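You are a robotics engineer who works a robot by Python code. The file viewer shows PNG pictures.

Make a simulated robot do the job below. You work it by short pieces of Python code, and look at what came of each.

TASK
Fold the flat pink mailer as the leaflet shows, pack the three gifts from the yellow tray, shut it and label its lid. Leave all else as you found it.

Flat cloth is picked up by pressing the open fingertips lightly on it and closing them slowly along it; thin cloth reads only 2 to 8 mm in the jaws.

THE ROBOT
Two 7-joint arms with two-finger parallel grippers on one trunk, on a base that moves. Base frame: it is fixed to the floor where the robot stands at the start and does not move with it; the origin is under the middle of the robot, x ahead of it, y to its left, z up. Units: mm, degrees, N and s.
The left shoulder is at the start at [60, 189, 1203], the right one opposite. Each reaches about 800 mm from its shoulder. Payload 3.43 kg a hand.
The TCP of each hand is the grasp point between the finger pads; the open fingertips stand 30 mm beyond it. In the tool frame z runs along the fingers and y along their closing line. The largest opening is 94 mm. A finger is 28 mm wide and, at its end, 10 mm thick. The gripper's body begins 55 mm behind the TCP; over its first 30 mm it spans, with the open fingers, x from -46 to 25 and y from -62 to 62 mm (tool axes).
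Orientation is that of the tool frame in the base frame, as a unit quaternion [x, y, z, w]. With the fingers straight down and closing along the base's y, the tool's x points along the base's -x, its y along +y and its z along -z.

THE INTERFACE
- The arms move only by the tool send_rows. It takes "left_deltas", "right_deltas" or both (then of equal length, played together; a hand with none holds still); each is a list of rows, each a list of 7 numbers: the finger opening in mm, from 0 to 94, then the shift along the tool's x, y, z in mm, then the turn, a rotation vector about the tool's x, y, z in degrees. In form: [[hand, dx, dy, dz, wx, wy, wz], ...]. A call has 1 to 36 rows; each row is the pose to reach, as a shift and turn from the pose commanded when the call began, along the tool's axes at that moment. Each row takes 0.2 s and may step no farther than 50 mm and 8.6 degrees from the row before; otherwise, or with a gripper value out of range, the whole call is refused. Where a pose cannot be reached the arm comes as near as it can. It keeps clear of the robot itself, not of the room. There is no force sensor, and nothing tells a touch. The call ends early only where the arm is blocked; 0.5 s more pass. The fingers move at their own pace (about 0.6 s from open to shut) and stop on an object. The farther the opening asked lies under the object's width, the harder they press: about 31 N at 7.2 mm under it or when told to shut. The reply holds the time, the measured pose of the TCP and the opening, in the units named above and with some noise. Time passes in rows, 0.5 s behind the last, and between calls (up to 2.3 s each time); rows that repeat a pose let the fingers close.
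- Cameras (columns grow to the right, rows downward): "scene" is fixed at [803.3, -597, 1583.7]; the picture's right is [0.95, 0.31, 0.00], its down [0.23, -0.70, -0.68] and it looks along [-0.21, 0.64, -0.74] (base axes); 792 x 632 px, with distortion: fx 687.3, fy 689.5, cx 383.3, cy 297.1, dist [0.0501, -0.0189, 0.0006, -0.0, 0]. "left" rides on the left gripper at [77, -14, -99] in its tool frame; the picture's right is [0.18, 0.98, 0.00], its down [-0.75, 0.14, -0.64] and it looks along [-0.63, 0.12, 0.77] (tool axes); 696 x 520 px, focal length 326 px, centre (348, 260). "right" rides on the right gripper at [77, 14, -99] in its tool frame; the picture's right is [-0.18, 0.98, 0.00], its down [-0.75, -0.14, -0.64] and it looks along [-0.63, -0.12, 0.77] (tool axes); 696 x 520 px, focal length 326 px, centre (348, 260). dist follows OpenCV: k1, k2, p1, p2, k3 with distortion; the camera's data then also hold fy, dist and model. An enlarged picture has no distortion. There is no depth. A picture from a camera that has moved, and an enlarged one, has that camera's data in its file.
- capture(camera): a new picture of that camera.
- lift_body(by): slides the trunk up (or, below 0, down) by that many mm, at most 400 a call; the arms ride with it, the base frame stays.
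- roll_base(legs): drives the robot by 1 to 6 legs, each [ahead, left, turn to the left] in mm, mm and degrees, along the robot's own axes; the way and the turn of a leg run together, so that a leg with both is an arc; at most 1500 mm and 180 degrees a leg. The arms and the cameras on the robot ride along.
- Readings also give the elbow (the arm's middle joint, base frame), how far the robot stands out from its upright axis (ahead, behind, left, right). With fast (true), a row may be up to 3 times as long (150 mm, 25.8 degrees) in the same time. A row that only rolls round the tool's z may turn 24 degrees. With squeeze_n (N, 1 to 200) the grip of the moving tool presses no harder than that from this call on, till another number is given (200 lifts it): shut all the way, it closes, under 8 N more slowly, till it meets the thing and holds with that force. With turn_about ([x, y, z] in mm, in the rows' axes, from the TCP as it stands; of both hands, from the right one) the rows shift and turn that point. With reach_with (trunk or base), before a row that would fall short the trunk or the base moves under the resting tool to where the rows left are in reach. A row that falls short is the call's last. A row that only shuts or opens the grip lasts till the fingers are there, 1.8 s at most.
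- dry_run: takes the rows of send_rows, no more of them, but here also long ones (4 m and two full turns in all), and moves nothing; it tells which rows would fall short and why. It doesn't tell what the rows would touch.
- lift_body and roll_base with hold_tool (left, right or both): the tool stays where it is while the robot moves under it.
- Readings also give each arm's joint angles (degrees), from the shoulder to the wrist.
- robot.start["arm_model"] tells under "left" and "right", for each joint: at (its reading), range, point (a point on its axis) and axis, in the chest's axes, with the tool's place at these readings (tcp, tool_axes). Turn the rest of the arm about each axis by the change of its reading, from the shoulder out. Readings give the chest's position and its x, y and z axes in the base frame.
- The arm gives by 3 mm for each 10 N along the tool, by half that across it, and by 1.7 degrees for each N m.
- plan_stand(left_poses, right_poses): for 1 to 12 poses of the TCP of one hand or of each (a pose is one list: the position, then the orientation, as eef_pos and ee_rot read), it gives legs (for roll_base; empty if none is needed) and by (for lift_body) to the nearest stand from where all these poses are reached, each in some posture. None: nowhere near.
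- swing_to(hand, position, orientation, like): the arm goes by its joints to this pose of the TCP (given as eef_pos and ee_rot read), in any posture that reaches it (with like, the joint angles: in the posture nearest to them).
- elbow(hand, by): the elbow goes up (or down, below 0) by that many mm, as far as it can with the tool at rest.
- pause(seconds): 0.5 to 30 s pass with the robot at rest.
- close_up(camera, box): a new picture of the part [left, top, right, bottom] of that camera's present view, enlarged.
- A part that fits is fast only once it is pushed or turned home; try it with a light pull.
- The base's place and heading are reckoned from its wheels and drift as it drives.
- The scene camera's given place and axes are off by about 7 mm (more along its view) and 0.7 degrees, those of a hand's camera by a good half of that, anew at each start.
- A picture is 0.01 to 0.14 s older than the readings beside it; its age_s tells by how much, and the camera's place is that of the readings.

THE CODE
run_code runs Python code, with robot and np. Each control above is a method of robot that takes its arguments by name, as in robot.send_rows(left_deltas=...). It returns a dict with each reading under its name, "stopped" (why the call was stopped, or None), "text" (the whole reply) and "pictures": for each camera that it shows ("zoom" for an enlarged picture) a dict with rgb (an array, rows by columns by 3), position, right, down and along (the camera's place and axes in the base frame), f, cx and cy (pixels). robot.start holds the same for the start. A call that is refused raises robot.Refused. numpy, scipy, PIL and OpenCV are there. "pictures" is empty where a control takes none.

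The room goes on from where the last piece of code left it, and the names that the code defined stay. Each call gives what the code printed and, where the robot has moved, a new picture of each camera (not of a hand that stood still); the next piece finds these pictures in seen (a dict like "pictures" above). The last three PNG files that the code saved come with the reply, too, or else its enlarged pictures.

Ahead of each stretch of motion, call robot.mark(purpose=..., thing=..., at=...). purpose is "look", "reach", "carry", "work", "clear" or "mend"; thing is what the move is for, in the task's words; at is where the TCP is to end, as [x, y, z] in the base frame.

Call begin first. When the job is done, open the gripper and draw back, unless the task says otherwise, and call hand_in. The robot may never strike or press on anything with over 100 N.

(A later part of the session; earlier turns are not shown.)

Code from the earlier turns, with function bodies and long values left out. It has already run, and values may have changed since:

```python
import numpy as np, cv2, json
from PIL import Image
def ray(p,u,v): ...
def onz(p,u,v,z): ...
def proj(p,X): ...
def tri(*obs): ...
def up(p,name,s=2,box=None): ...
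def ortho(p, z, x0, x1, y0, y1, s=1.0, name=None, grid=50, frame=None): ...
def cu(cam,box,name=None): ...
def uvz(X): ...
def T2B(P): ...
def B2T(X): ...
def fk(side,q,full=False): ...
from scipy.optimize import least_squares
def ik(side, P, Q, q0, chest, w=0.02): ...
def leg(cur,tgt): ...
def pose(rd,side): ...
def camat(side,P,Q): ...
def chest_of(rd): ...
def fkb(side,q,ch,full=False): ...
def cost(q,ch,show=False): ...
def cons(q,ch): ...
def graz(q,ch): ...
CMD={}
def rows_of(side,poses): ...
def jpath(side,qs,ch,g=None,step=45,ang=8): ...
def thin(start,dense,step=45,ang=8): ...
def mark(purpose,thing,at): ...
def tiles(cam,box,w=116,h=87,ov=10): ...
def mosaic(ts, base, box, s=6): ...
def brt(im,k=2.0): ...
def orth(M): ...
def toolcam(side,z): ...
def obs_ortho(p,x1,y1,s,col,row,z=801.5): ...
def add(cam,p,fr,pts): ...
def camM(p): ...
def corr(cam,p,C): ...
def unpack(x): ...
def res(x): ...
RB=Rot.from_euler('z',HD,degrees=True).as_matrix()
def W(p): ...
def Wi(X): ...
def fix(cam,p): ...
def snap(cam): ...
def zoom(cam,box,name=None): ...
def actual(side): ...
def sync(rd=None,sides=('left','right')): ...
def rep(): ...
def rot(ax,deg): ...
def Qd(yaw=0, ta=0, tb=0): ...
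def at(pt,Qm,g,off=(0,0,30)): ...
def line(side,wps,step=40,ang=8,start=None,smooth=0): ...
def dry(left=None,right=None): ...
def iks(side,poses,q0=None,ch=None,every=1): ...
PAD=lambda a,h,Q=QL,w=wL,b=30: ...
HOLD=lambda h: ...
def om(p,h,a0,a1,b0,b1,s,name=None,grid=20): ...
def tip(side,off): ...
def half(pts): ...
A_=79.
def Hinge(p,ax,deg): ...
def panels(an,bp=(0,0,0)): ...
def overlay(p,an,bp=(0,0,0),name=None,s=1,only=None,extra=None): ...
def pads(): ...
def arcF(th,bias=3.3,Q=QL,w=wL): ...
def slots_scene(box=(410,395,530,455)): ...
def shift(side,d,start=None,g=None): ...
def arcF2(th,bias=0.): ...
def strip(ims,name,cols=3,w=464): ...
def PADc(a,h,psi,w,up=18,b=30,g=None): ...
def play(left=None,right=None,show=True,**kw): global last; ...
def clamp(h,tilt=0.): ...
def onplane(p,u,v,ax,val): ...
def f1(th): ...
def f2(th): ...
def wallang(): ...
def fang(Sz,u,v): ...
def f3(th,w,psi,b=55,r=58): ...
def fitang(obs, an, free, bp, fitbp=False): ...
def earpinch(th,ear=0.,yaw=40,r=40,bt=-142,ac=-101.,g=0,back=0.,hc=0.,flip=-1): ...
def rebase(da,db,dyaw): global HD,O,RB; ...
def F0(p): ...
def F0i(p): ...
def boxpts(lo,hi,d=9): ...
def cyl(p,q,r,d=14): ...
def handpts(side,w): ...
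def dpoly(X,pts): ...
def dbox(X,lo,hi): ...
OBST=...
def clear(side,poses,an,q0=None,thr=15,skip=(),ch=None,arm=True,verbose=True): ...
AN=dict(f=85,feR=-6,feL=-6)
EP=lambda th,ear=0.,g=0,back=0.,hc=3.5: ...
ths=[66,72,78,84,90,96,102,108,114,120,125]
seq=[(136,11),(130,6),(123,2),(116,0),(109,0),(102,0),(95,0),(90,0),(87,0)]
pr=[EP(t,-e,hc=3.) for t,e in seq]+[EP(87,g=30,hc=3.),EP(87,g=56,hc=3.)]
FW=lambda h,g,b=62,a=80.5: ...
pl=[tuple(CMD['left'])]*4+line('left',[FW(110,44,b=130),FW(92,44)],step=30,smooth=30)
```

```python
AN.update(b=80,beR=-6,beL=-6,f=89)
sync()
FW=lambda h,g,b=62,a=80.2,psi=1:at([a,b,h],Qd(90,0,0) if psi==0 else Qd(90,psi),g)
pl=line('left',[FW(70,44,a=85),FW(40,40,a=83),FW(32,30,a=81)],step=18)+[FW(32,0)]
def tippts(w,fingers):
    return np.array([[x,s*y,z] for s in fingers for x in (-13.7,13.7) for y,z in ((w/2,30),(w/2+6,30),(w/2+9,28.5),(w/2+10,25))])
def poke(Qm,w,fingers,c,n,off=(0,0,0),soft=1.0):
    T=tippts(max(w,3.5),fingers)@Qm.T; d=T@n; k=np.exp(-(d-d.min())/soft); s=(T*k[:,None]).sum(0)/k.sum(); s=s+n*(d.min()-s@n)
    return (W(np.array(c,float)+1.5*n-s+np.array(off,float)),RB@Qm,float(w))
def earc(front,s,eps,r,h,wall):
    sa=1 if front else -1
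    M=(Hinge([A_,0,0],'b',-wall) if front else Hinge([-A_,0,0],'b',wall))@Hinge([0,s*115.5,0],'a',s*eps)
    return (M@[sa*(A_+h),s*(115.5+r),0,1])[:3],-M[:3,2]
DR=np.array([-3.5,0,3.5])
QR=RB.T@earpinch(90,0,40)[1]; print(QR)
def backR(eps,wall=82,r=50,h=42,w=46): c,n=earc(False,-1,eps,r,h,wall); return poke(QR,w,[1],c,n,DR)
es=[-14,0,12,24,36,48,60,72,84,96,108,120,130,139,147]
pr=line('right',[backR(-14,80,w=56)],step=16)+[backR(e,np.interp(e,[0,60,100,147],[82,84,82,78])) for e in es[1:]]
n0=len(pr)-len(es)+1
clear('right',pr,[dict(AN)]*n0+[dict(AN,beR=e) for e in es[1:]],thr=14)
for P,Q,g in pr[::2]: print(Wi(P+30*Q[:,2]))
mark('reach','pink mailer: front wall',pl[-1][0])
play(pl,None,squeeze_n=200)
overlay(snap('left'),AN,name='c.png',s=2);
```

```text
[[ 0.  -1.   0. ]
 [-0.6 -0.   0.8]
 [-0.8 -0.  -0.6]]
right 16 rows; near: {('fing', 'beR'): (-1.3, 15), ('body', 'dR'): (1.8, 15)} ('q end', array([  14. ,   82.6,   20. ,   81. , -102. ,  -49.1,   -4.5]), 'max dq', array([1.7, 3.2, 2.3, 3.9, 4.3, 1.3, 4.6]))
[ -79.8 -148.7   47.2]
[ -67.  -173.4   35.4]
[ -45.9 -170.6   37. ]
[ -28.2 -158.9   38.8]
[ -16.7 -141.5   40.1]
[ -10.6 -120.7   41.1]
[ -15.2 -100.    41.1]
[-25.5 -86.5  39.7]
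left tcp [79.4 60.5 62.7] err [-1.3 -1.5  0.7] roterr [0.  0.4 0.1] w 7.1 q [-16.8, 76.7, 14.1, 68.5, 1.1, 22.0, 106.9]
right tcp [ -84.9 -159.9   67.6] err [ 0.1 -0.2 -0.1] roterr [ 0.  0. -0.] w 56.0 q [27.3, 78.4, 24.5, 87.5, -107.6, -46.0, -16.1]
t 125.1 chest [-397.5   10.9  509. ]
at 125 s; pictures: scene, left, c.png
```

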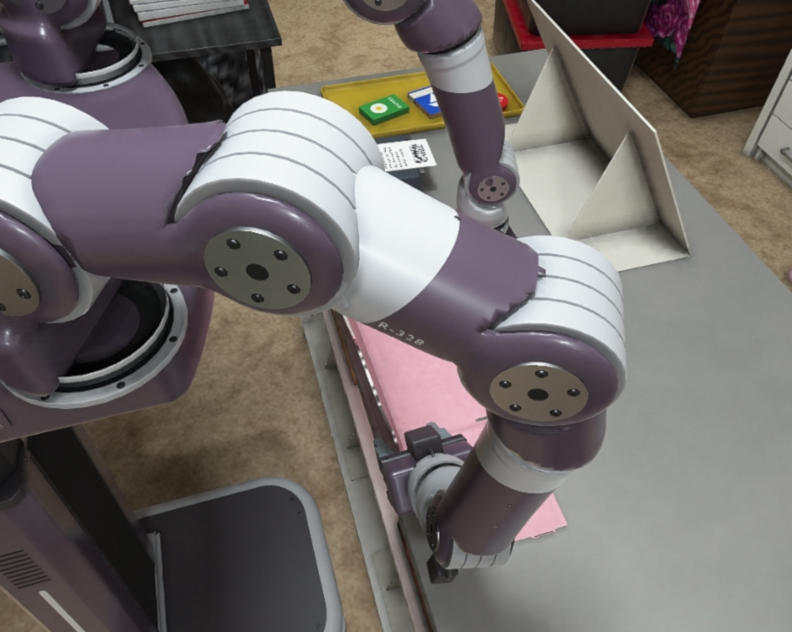

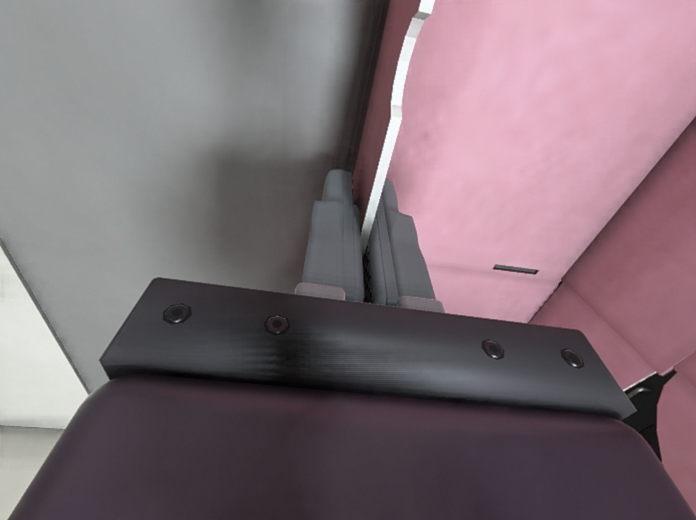

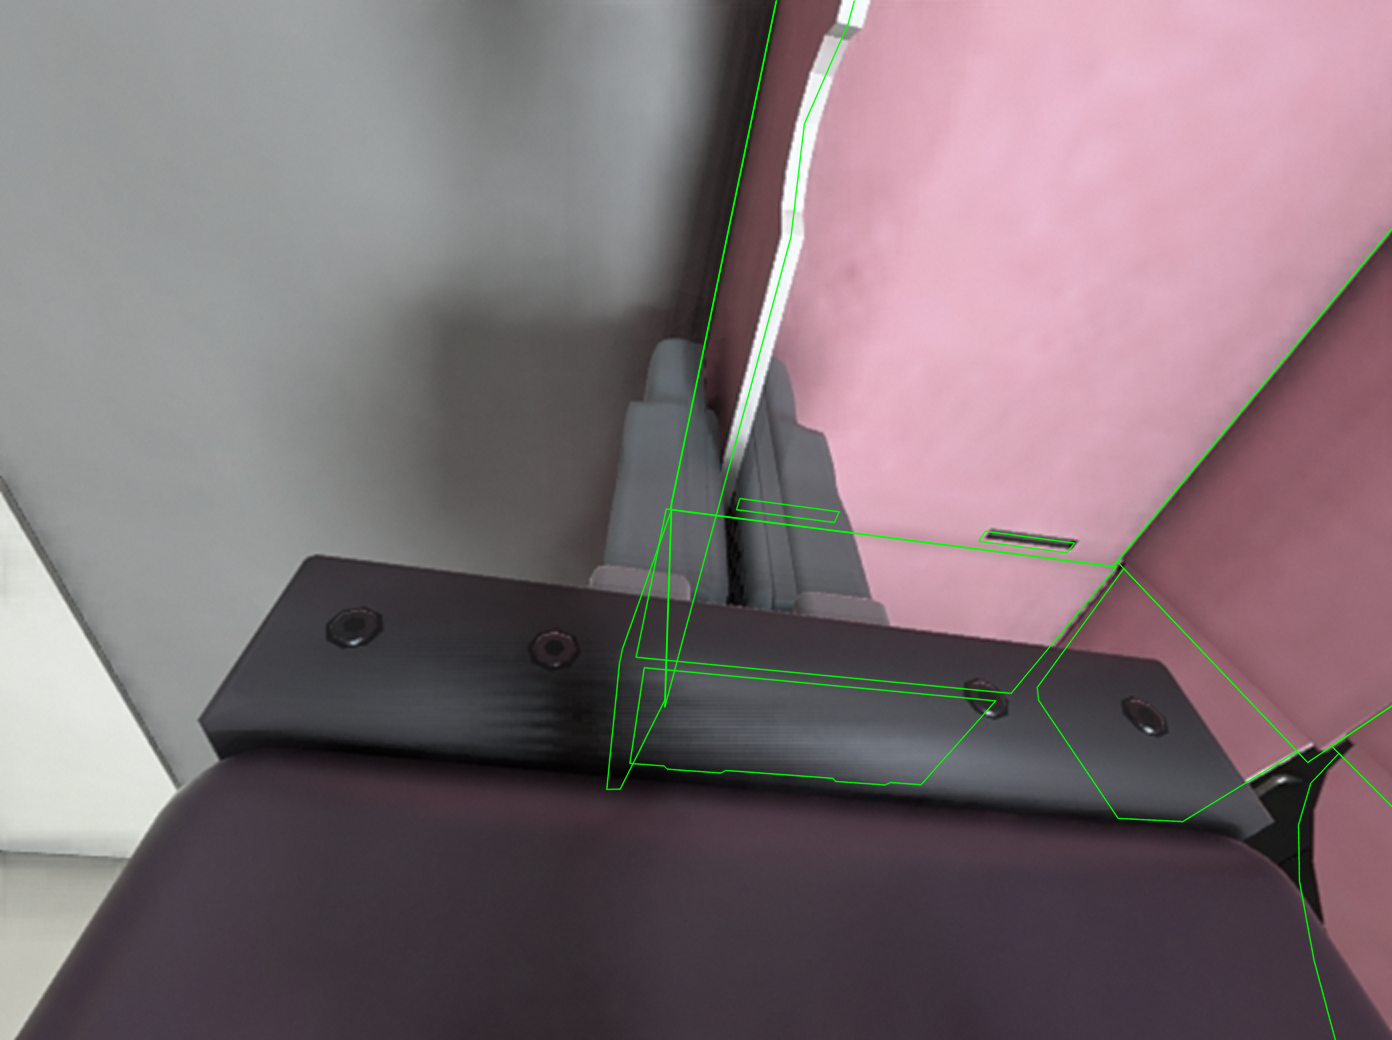

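```python
def backR(eps,wall=82,r=50,h=42,w=46):
    c,n=earc(False,-1,eps,r,h,wall); return poke(rot('z',np.interp(eps,[90,147],[0,12]))@QR,w,[1],c,n,DR)
pr=line('right',[backR(-14,80,w=56)],step=16)+[backR(e,np.interp(e,[0,60,100,147],[82,84,82,77])) for e in es[1:]]
clear('right',pr,[dict(AN)]*n0+[dict(AN,beR=e) for e in es[1:]],thr=14)
pl=[shift('left',[0,0,-1.5]),shift('left',[0,0,-3.2])]
mark('work','pink mailer: back right ear',pr[-1][0])
play(pl,pr)
overlay(snap('right'),dict(AN,beR=145,b=77),name='b.png',s=2);
```

```text
right 16 rows; near: {('fing', 'beR'): (-1.4, 13), ('body', 'dR'): (12.8, 0)} ('q end', array([  10.8,   85.6,   15. ,   76.6, -115.9,  -51.2,    3.4]), 'max dq', array([2.2, 3.2, 2.3, 3.9, 4.3, 1.3, 4.6]))
left tcp [79.7 60.7 62.5] err [-1.1 -1.3  3.7] roterr [-0.   0.3  0.1] w 7.1 q [-16.8, 76.8, 14.0, 68.2, 1.1, 22.1, 106.9]
right tcp [-27.6 -99.7  60.2] err [-0.9 -1.7  1.5] roterr [ 0.1 -0.1  0.3] w 46.0 q [10.7, 85.0, 15.5, 76.4, -116.1, -51.3, 3.4]
t 128.7 chest [-398.    11.4  509. ]
at 129 s; pictures: scene, right, b.png
```

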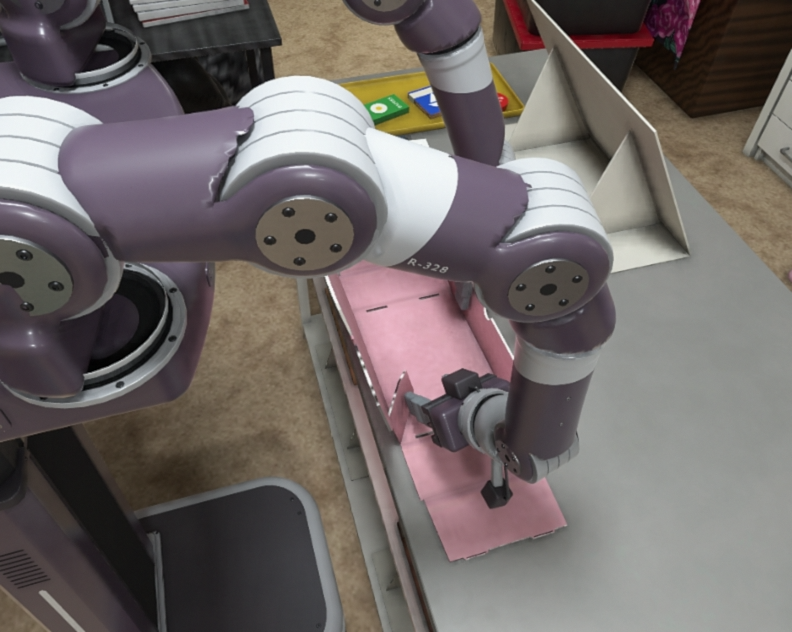

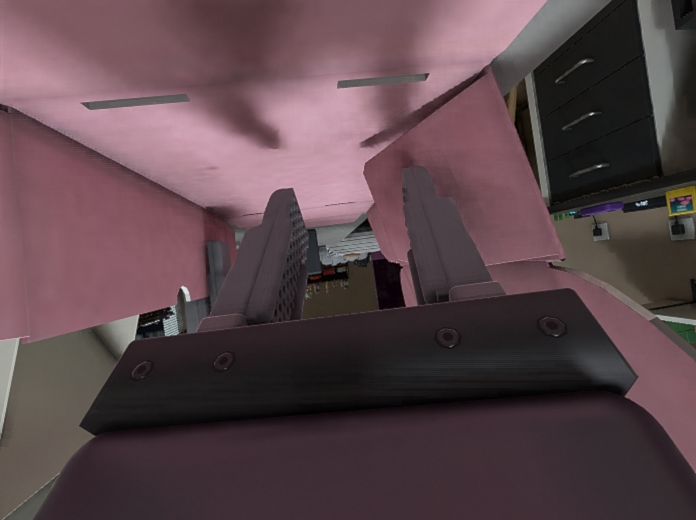

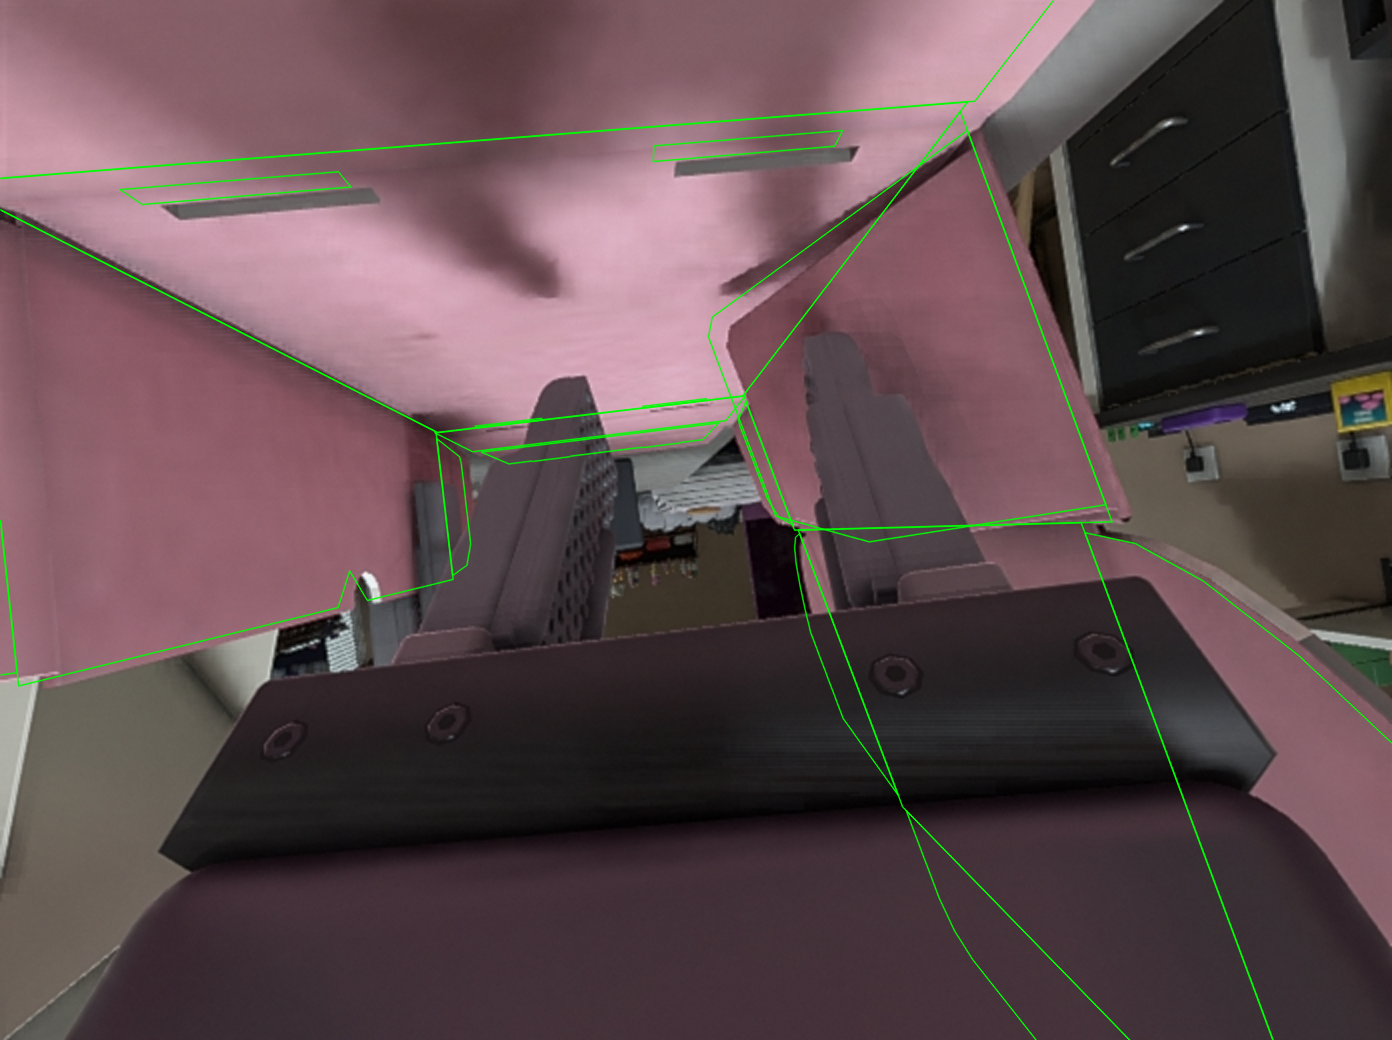

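```python
robot.pause(seconds=4)
DR=np.array([-4.,0,3.5])
def frontR(eps,wall=89,r=50,h=42):
    c,n=earc(True,-1,eps,r,h,wall); P,Q,g=poke(QR,3.5,[1,-1],c,n,DR); return (P,Q,0.)
way=[backR(120,80),at(np.array([0,-135,42])+DR,QR,20),at(np.array([25,-200,40])+DR,QR,0),at(np.array([60,-222,38])+DR,QR,0),at(np.array([108,-215,38])+DR,QR,0),frontR(-16)]
p1=line('right',way,step=30,smooth=15)
es2=[0,14,28,42,56,70,84,98,112,125,137,147]
p2=[frontR(e) for e in es2]
clear('right',p1+p2,[dict(AN,beR=82)]*len(p1)+[dict(AN,beR=82,feR=e) for e in es2],thr=14)
clear('right',p1[2:],dict(AN,beR=82),thr=14,arm=False)
mark('reach','pink mailer: front right ear',p1[-1][0]); ok=play(None,p1,show=False)
overlay(snap('right'),dict(AN,beR=82),name='a.png',s=2);
if ok:
    mark('work','pink mailer: front right ear',p2[-1][0]); play(None,p2)
    overlay(snap('right'),dict(AN,beR=82,feR=145),name='b.png',s=2);
```

```text
right 22 rows; near: {('fing', 'beR'): (-1.4, 0), ('fing', 'feR'): (-1.3, 12)} ('q end', array([  11.4,   89.5,   12.1,   68.4, -110.1,  -52.8,   12.3]), 'max dq', array([4.4, 6.5, 4.7, 9.8, 5.3, 4.9, 6.9]))
right 8 rows; near: {('fing', 'feR'): (-1.3, 7)} 
left tcp [81.2 63.2 61.4] err [0.4 1.2 2.6] roterr [ 0.2  0.3 -0.2] w 7.1 q [-16.9, 76.9, 14.0, 68.2, 0.8, 22.1, 107.0]
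right tcp [  35.9 -104.7   53.6] err [-0.3 -0.2  0.4] roterr [ 0.1 -0.2  0.1] w 0.1 q [11.2, 88.4, 13.8, 67.8, -109.8, -52.8, 12.0]
t 138.0 chest [-397.8   11.5  509. ]
at 138 s; pictures: scene, right, a.png, b.png
```

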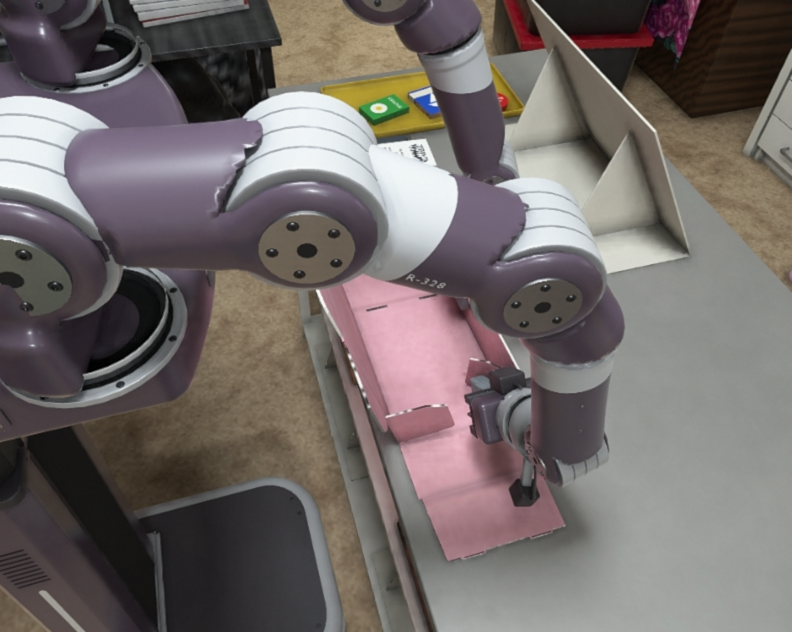

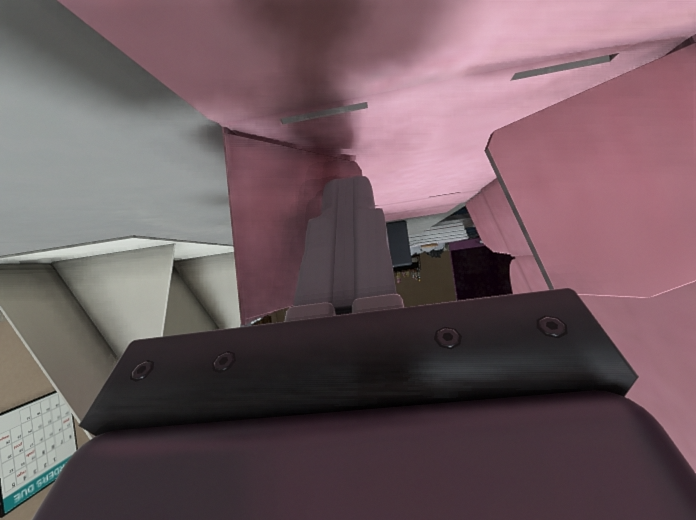

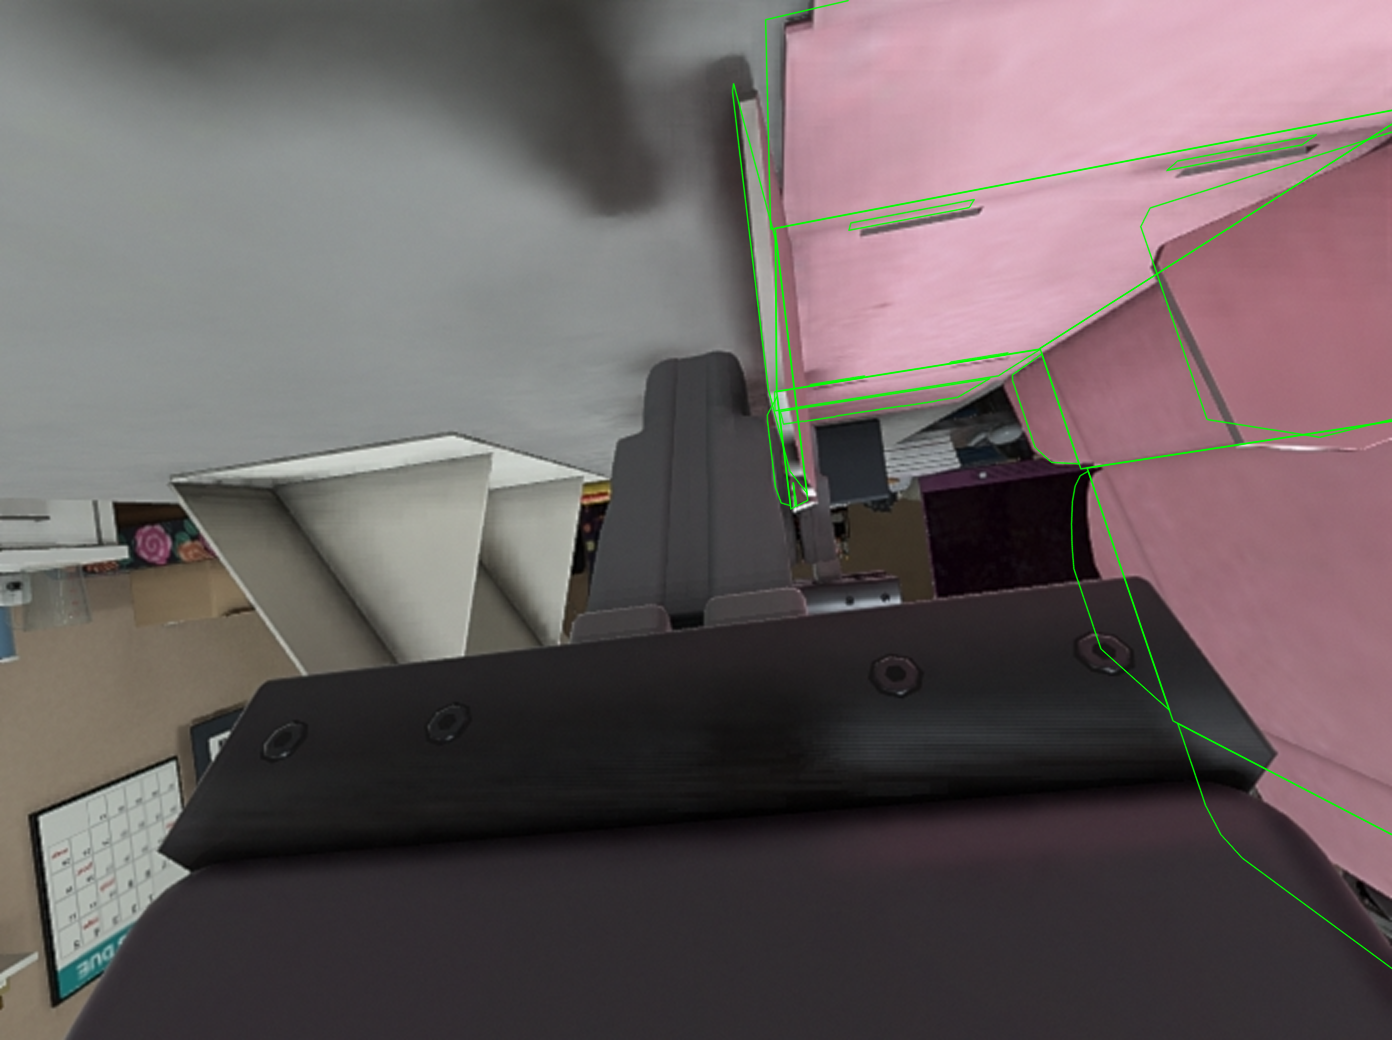

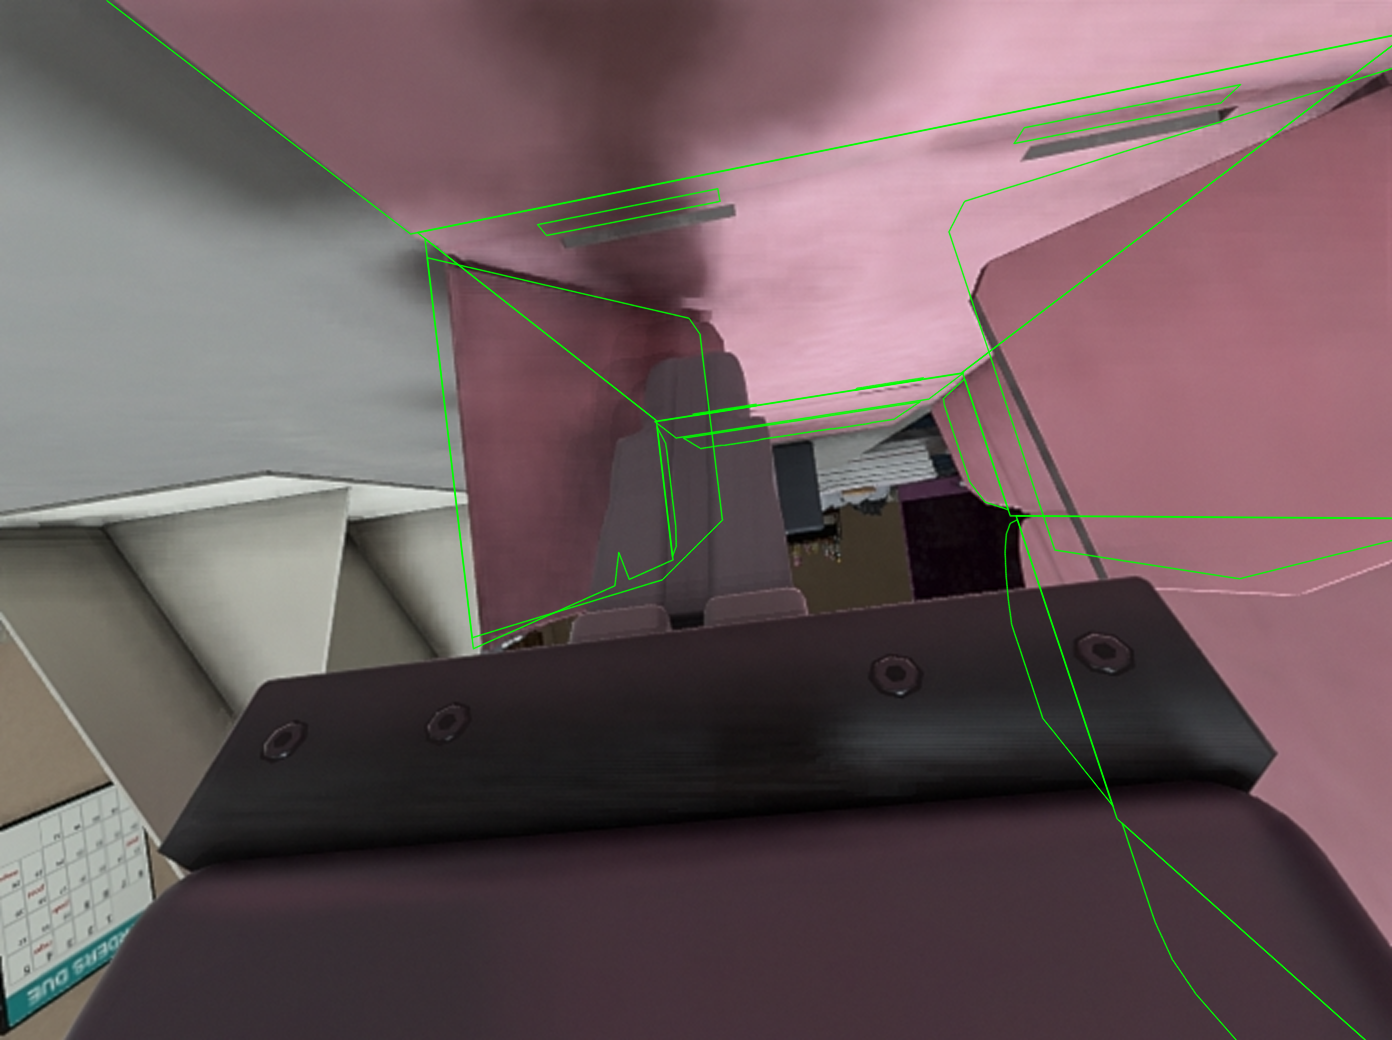

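```python
def fit(obs,an,free,bp=(0,0,0),fitbp=False,offs=()):
    # obs: (pic,panel,vertex,u,v); offs: list of lists of pics sharing an unknown shift
    nf=len(free); nb=3 if fitbp else 0
    def f(x):
        a=dict(an); a.update(zip(free,x)); b=x[nf:nf+3] if fitbp else bp; pn=panels(a,b); r=[]
        for p,n,i,u,v in obs:
            X=pn[n][i].copy()
            for k,g in enumerate(offs):
                if any(p is q for q in g): X=X+x[nf+nb+3*k:nf+nb+3*k+3]
            r+=list((proj(p,W(X))[0]-[u,v])/p['f']*np.linalg.norm(W(X)-p['position']))
        return np.r_[r,x[nf+nb:]*0.05]
    s=least_squares(f,np.r_[[an.get(k,0.) for k in free],bp if fitbp else [],np.zeros(3*len(offs))]); a=dict(an); a.update(zip(free,np.round(s.x,1).tolist()))
    print(a,'bp',s.x[nf:nf+nb],'offs',s.x[nf+nb:],'\n  res',s.fun[:2*len(obs)]); return a,s.x[nf:nf+nb],s.x[nf+nb:]
Rc=snap('right')
Sz=zoom('scene',[350,370,500,490],'a.png')
fit([(Rc,'slotR1',0,735/2,214/2),(Rc,'slotR1',1,570/2,248/2),(Rc,'slotR-1',0,1021/2,161/2),(Rc,'slotR-1',1,1222/2,122/2),(Rc,'beR',1,988/2,262/2),(Rc,'beR',2,973/2,298/2),(Rc,'beR',4,1300/2,596/2)],dict(AN,beR=82),['b','beR'],offs=[[Rc]]);
robot.pause(seconds=4);
```

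```text
{'f': 89, 'feR': -6, 'feL': -6, 'b': 73.8, 'beR': 83.2, 'beL': -6} bp [] offs [-2.6  4.1  1.3] 
  res [ 0.1  0.2 -0.7 -0.1  0.  -0.3 -0.2 -0.2  0.5  0.6  1.1 -0.3 -0.7  0.1]
at 142 s; pictures: scene, a.png
```

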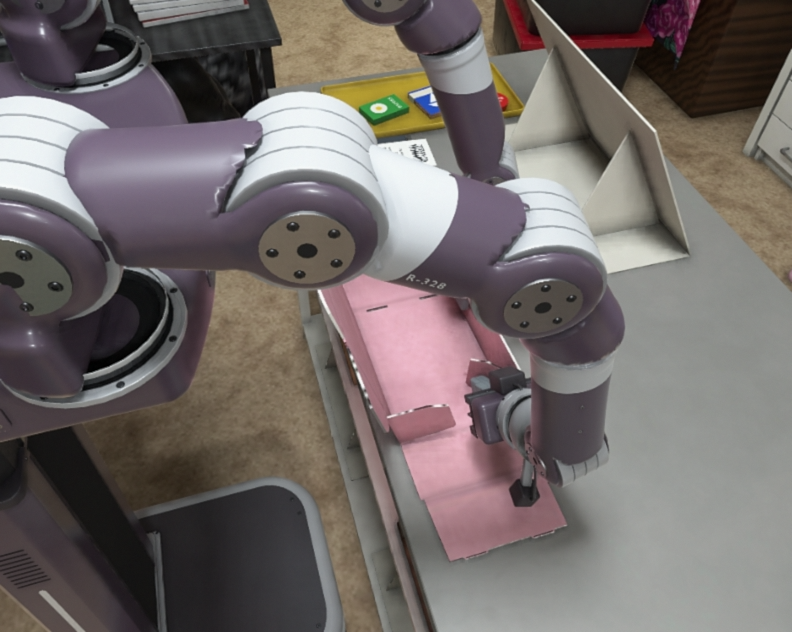

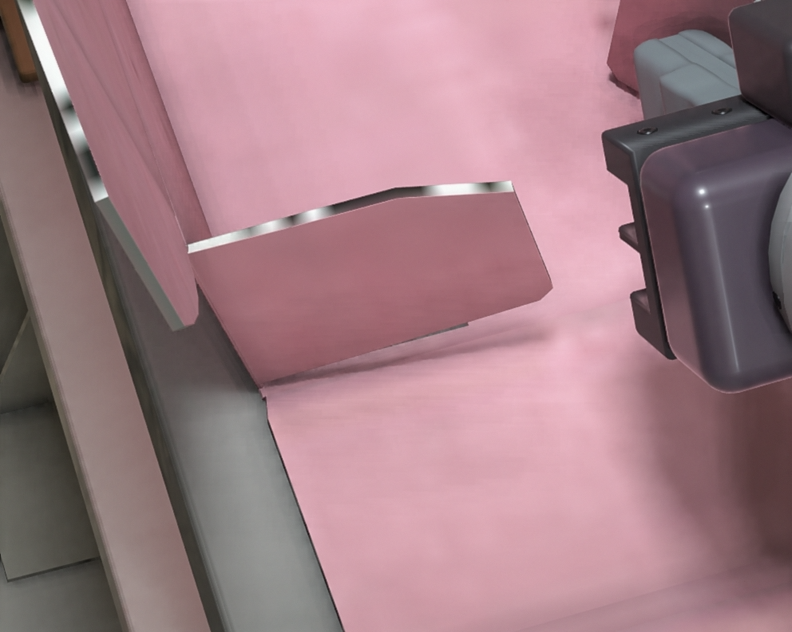

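```python
AN.update(b=74,beR=83,feR=83)
QRF=Qd(90,1,-25)
pr=line('right',[frontR(125),frontR(100),at([35,-160,48],QR,10),at([60,-230,85],Qd(90,0,-40),30),at([80,-275,105],Qd(90,1,-32),44)],step=26,smooth=20)
n=len(pr); print(n)
pl=[shift('left',[0,0,1.5]),shift('left',[0,0,3.3])]+[shift('left',[0,0,3.3])]*2+[shift('left',[0,-d,3.3]) for d in (4,14,30,48,66,80,88,90)]
dry(pl,pr)
mark('carry','pink mailer',pl[-1][0])
play(pl,pr)
overlay(snap('scene'),AN,(0,-90,0),name='a.png',s=2);overlay(snap('right'),AN,(0,-90,0),name='b.png',s=2);
```

```text
9
12 rows: every row is in reach
left tcp [ 80.4 -25.7  63.1] err [-0.3  2.3  1. ] roterr [0.3 0.3 0. ] w 7.1 q [-27.0, 82.7, 9.4, 58.9, 1.0, 30.2, 117.3]
right tcp [  80.7 -290.3  130.1] err [ 0.1  0.6 -0.3] roterr [ 0.2 -0.3  0.3] w 44.4 q [26.2, 78.5, 5.2, 67.1, -143.8, -52.0, 33.8]
t 145.3 chest [-398.     8.7  507.6]
at 145 s; pictures: scene, right, left, a.png, b.png
```

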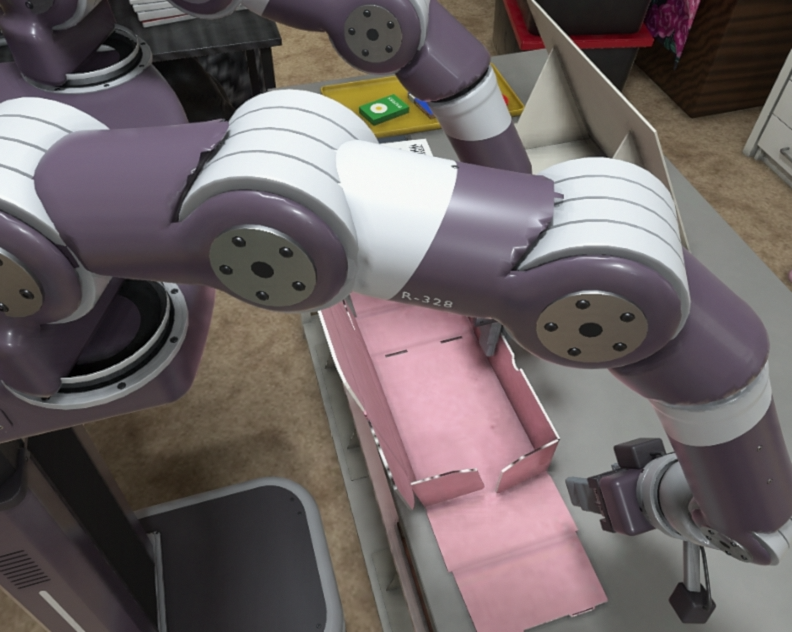

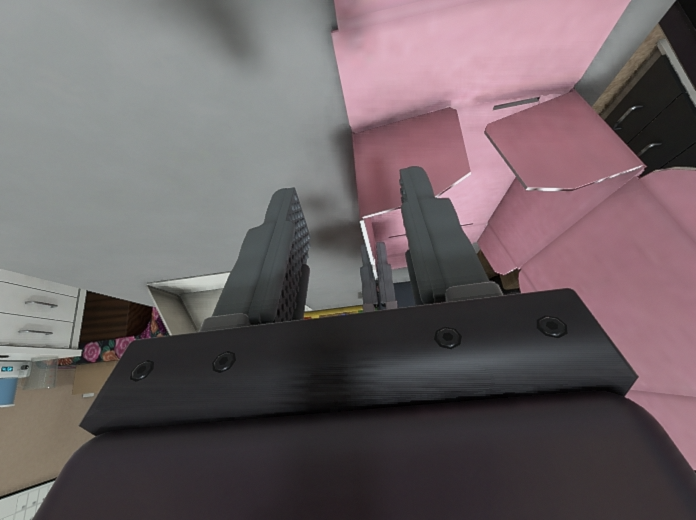

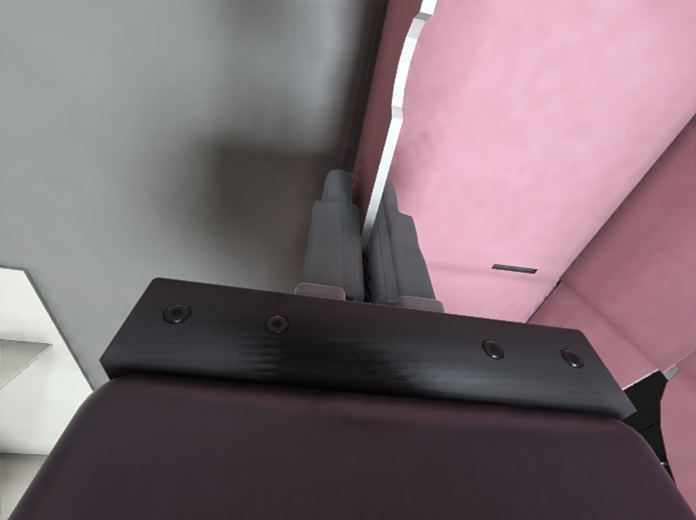

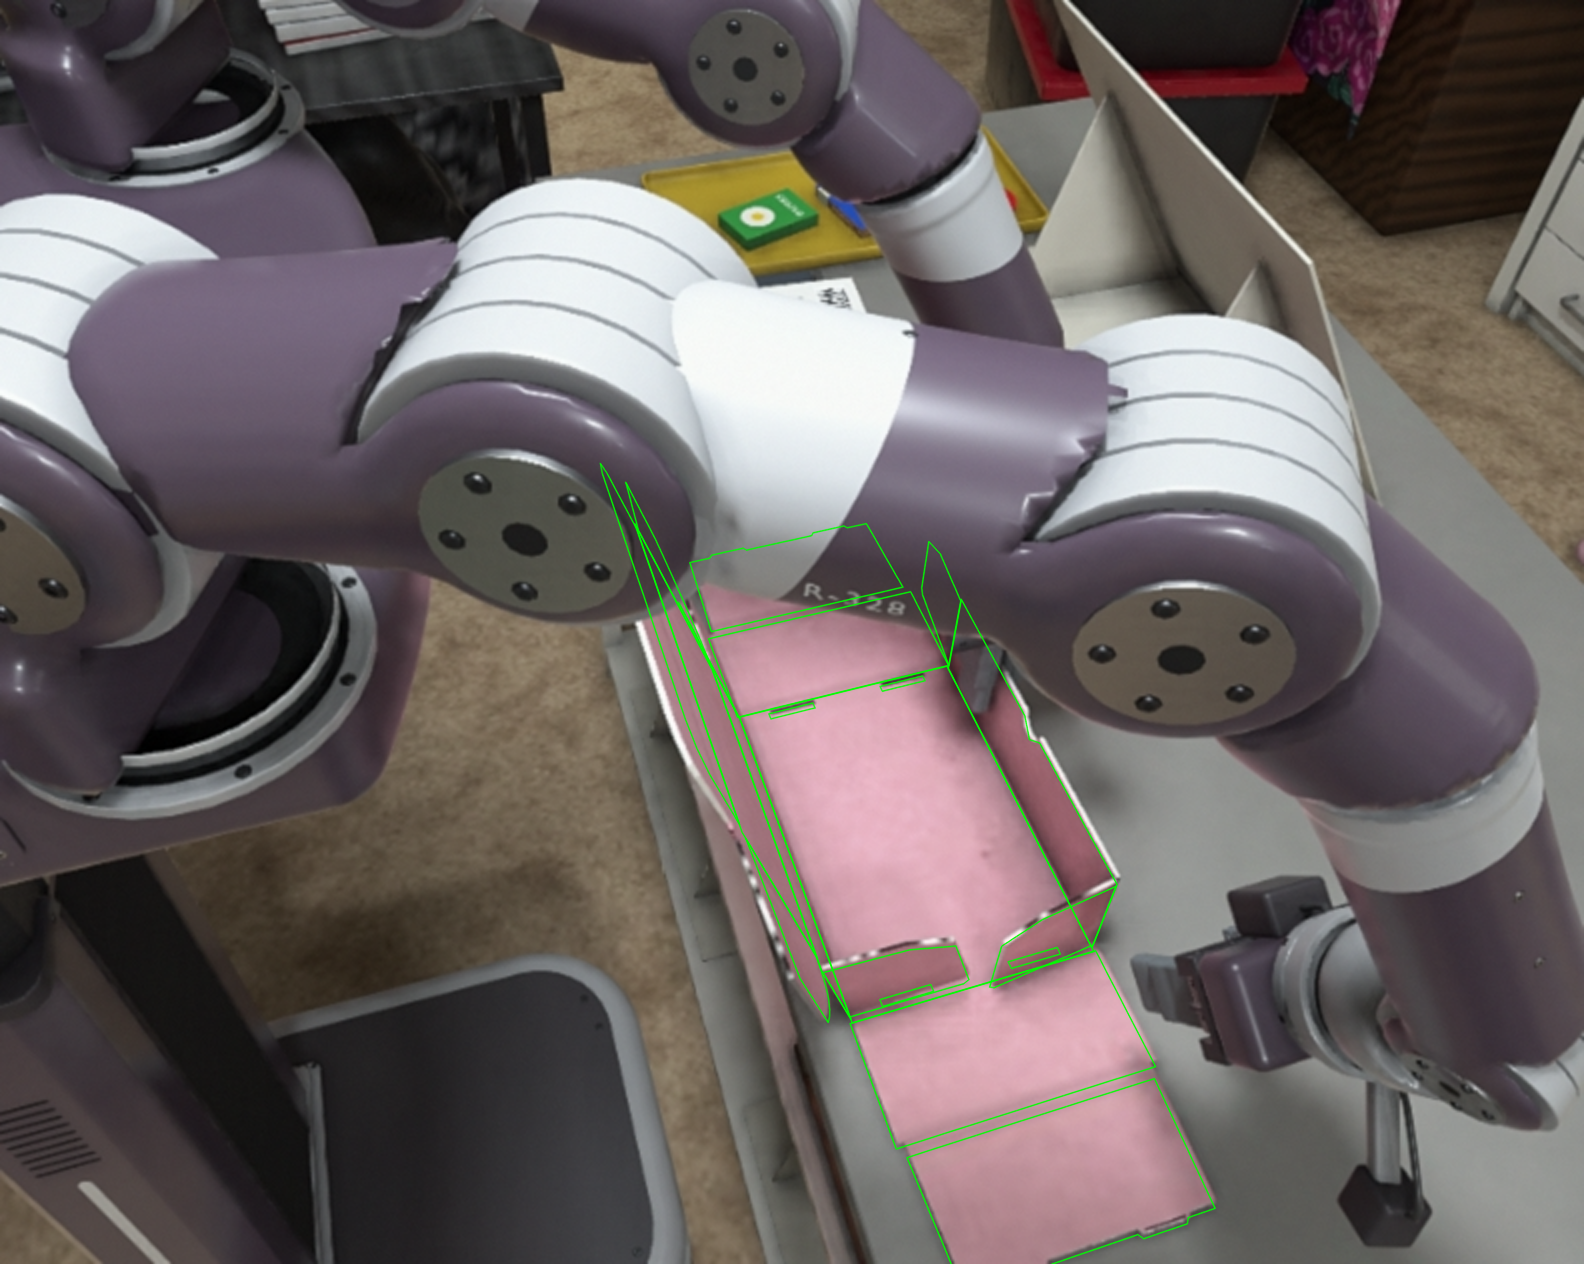

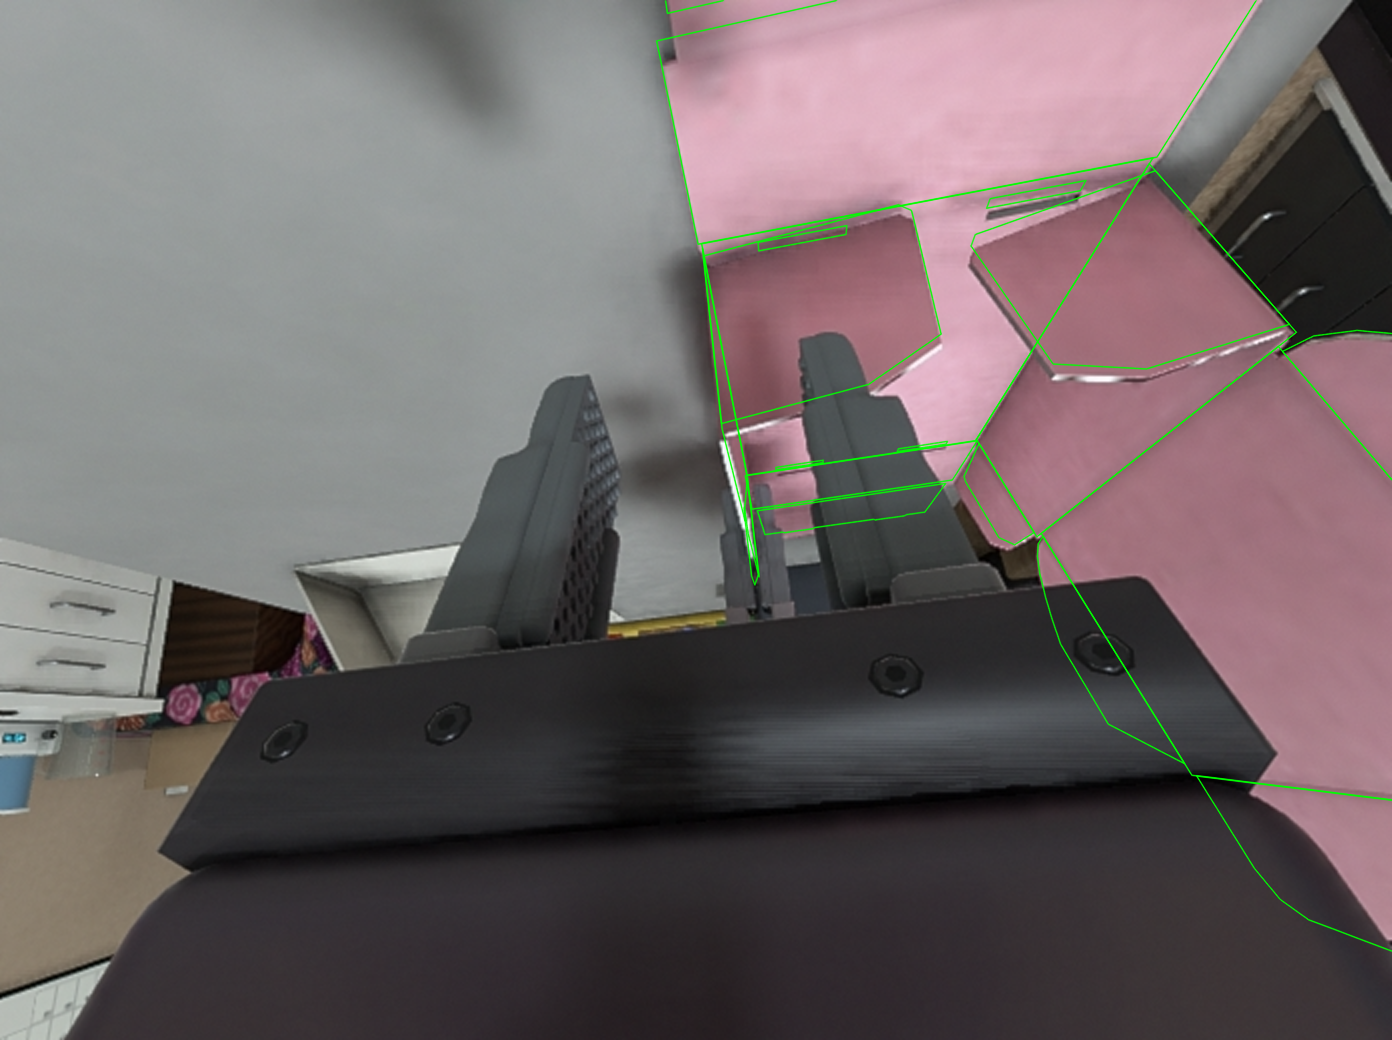

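```python
def slots_any(z,a0,a1,b0,b1):
    im=om(z,1.5,a0,a1,b0,b1,6,None,0); g=im.astype(int); m=((g[...,0]-g[...,1])<22)&(g.sum(2)>0)
    n,lab,st,cen=cv2.connectedComponentsWithStats(m.astype(np.uint8))
    return [(np.array([a1-c[1]/6,b1-c[0]/6]),int(s[4])) for c,s in zip(cen[1:],st[1:]) if 2000<s[4]<9000]
S1=zoom('scene',[360,305,492,410]); print(slots_any(S1,-75,70,5,45))
S2=zoom('scene',[400,430,640,632],'a.png')
```

```text
[(array([43.9, 24.5]), 5110), (array([-40.3,  23.8]), 5046)]
at 145 s; pictures: a.png
```

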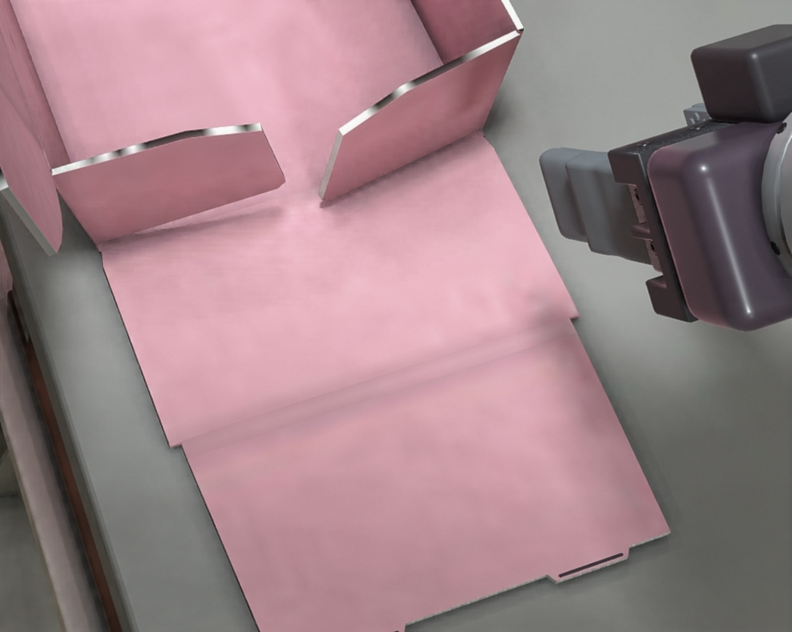

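```python
HT=1.5
_,bp,_=fit([(S2,'sR',1,578,317),(S2,'sR',2,169,446),(S2,'iR',1,670,532)],AN,[],(0,-88,0),True)
HT=0.
print('slot mid predicted',rot('z',bp[2])@[0,111.7,0]+[bp[0],bp[1],0])
rebase(*bp)
AN,_,_=fit([(S2,'beR',3,260,127),(S2,'beR',4,188,133),(S2,'feR',3,341,133),(S2,'feR',4,405,91),(S2,'feR',2,321,200),(S2,'beR',2,284,181)],AN,['b','beR','feR'])
AN['lid']=-4
sync(sides=('right',))
DL=np.array([0,0,2.]); DR=np.array([-3.,1,3.5])
QLE=Qd(90,0,50)
def earL(front,eps,wall,r=50,h=42,Qm=None):
    c,n=earc(front,1,eps,r,h,wall); P,Q,g=poke(QLE if Qm is None else Qm,3.5,[1,-1],c,n,DL); return (P,Q,0.)
cl=CMD['left']; print(Wi(cl[0]))
pl=[(cl[0],cl[1],40.)]+line('left',[shift('left',[2,8,62],g=44),at([95,150,105],Qd(90,0,25),20),at([112,185,60],Qd(90,0,46),0),earL(True,-18,89)],step=26,smooth=25,start=(cl[0],cl[1],40.))
RFW=lambda h,g,a=80.,b=-58:at(np.array([a,b,h])+DR,QRF,g)
pr=[tuple(CMD['right'])]*4+line('right',[RFW(104,44,82,-100),RFW(88,44,82,-84)],step=22,smooth=15)
clear('left',pl,AN,thr=14); clear('right',pr,AN,thr=14); dry(pl,pr)
```

```text
{'f': 89, 'feR': 83, 'feL': -6, 'b': 74, 'beR': 83, 'beL': -6} bp [  1.3 -88.2   0.1] offs [] 
  res [-0.1 -0.5  0.5  0.1 -0.4  0.5]
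slot mid predicted [ 1.1 23.5  0. ]
{'f': 89, 'feR': 81.6, 'feL': -6, 'b': 73.3, 'beR': 84.2, 'beL': -6} bp [] offs [] 
  res [ 0.4  0.1  0.   0.9 -0.7  1.  -1.   0.6 -0.5 -0.1 -0.4 -0.7]
[79.5 60.  62.1]
  IK 9 [  8.4  97.7 -11.1  72.   65.2  52.   27. ] 2.9
  IK 10 [  6.2 100.4 -12.3  72.   70.1  52.   24.4] 9.2
left 11 rows; near: {('fing', 'feL'): (4.0, 10)} ('q end', array([  6.2, 100.4, -12.3,  72. ,  70.1,  52. ,  24.4]), 'max dq', array([ 6.1, 23.9, 39.4, 19. , 16.9,  8.3, 21.3]))
right 10 rows; near: {} ('q end', array([  10.8,   71.3,   10.9,   77.9, -134.9,  -35.3,   37.2]), 'max dq', array([2.8, 2.5, 1.4, 3.3, 2. , 3.7, 1.1]))
11 rows: left hand would fall short: row 11 (row 11: joint 6 at its end (1 is at the shoulder); short by 6.0 mm and 1.0 degrees; another posture of the arm reaches the last pose; with reach_with the robot looks for a place from which the rows are in reach)
at 145 s; pictures: scene
```

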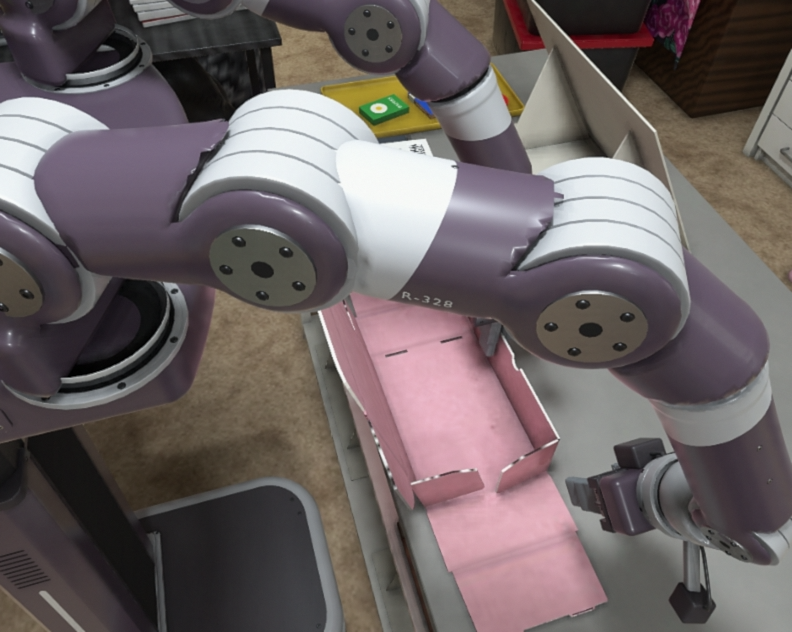

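```python
import inspect
print(AN, OBST)
rep()
```

```text
{'f': 89, 'feR': 81.6, 'feL': -6, 'b': 73.3, 'beR': 84.2, 'beL': -6, 'lid': -4} {'table': ([-121, -1500, -800], [560, 760, -1]), 'disp': ([-95, 315, 0], [20, 440, 82]), 'label': ([-70, 325, 72], [50, 420, 85]), 'stand': ([250, 65, 0], [460, 500, 120]), 'stand2': ([295, 65, 0], [460, 500, 268])}
left tcp [79.2 62.3 63.1] err [-0.3  2.3  1. ] roterr [0.3 0.3 0. ] w 7.1 q [-27.0, 82.7, 9.4, 58.9, 1.0, 30.2, 117.3]
right tcp [  79.  -202.2  130.1] err [0. 0. 0.] roterr [0. 0. 0.] w 44.4 q [26.2, 78.5, 5.2, 67.1, -143.8, -52.0, 33.8]
t 145.3 chest [-399.2   97.5  507.6]
at 145 s; pictures: none, as the robot has not moved
```

```python
ps=snap('scene'); Image.fromarray(ps['rgb']).save('s.png')
pl_=snap('left'); overlay(pl_,AN,name='l.png',extra=pads())
pr_=snap('right'); overlay(pr_,AN,name='r.png',extra=pads())
```

```text
at 145 s; pictures: s.png, l.png, r.png
```

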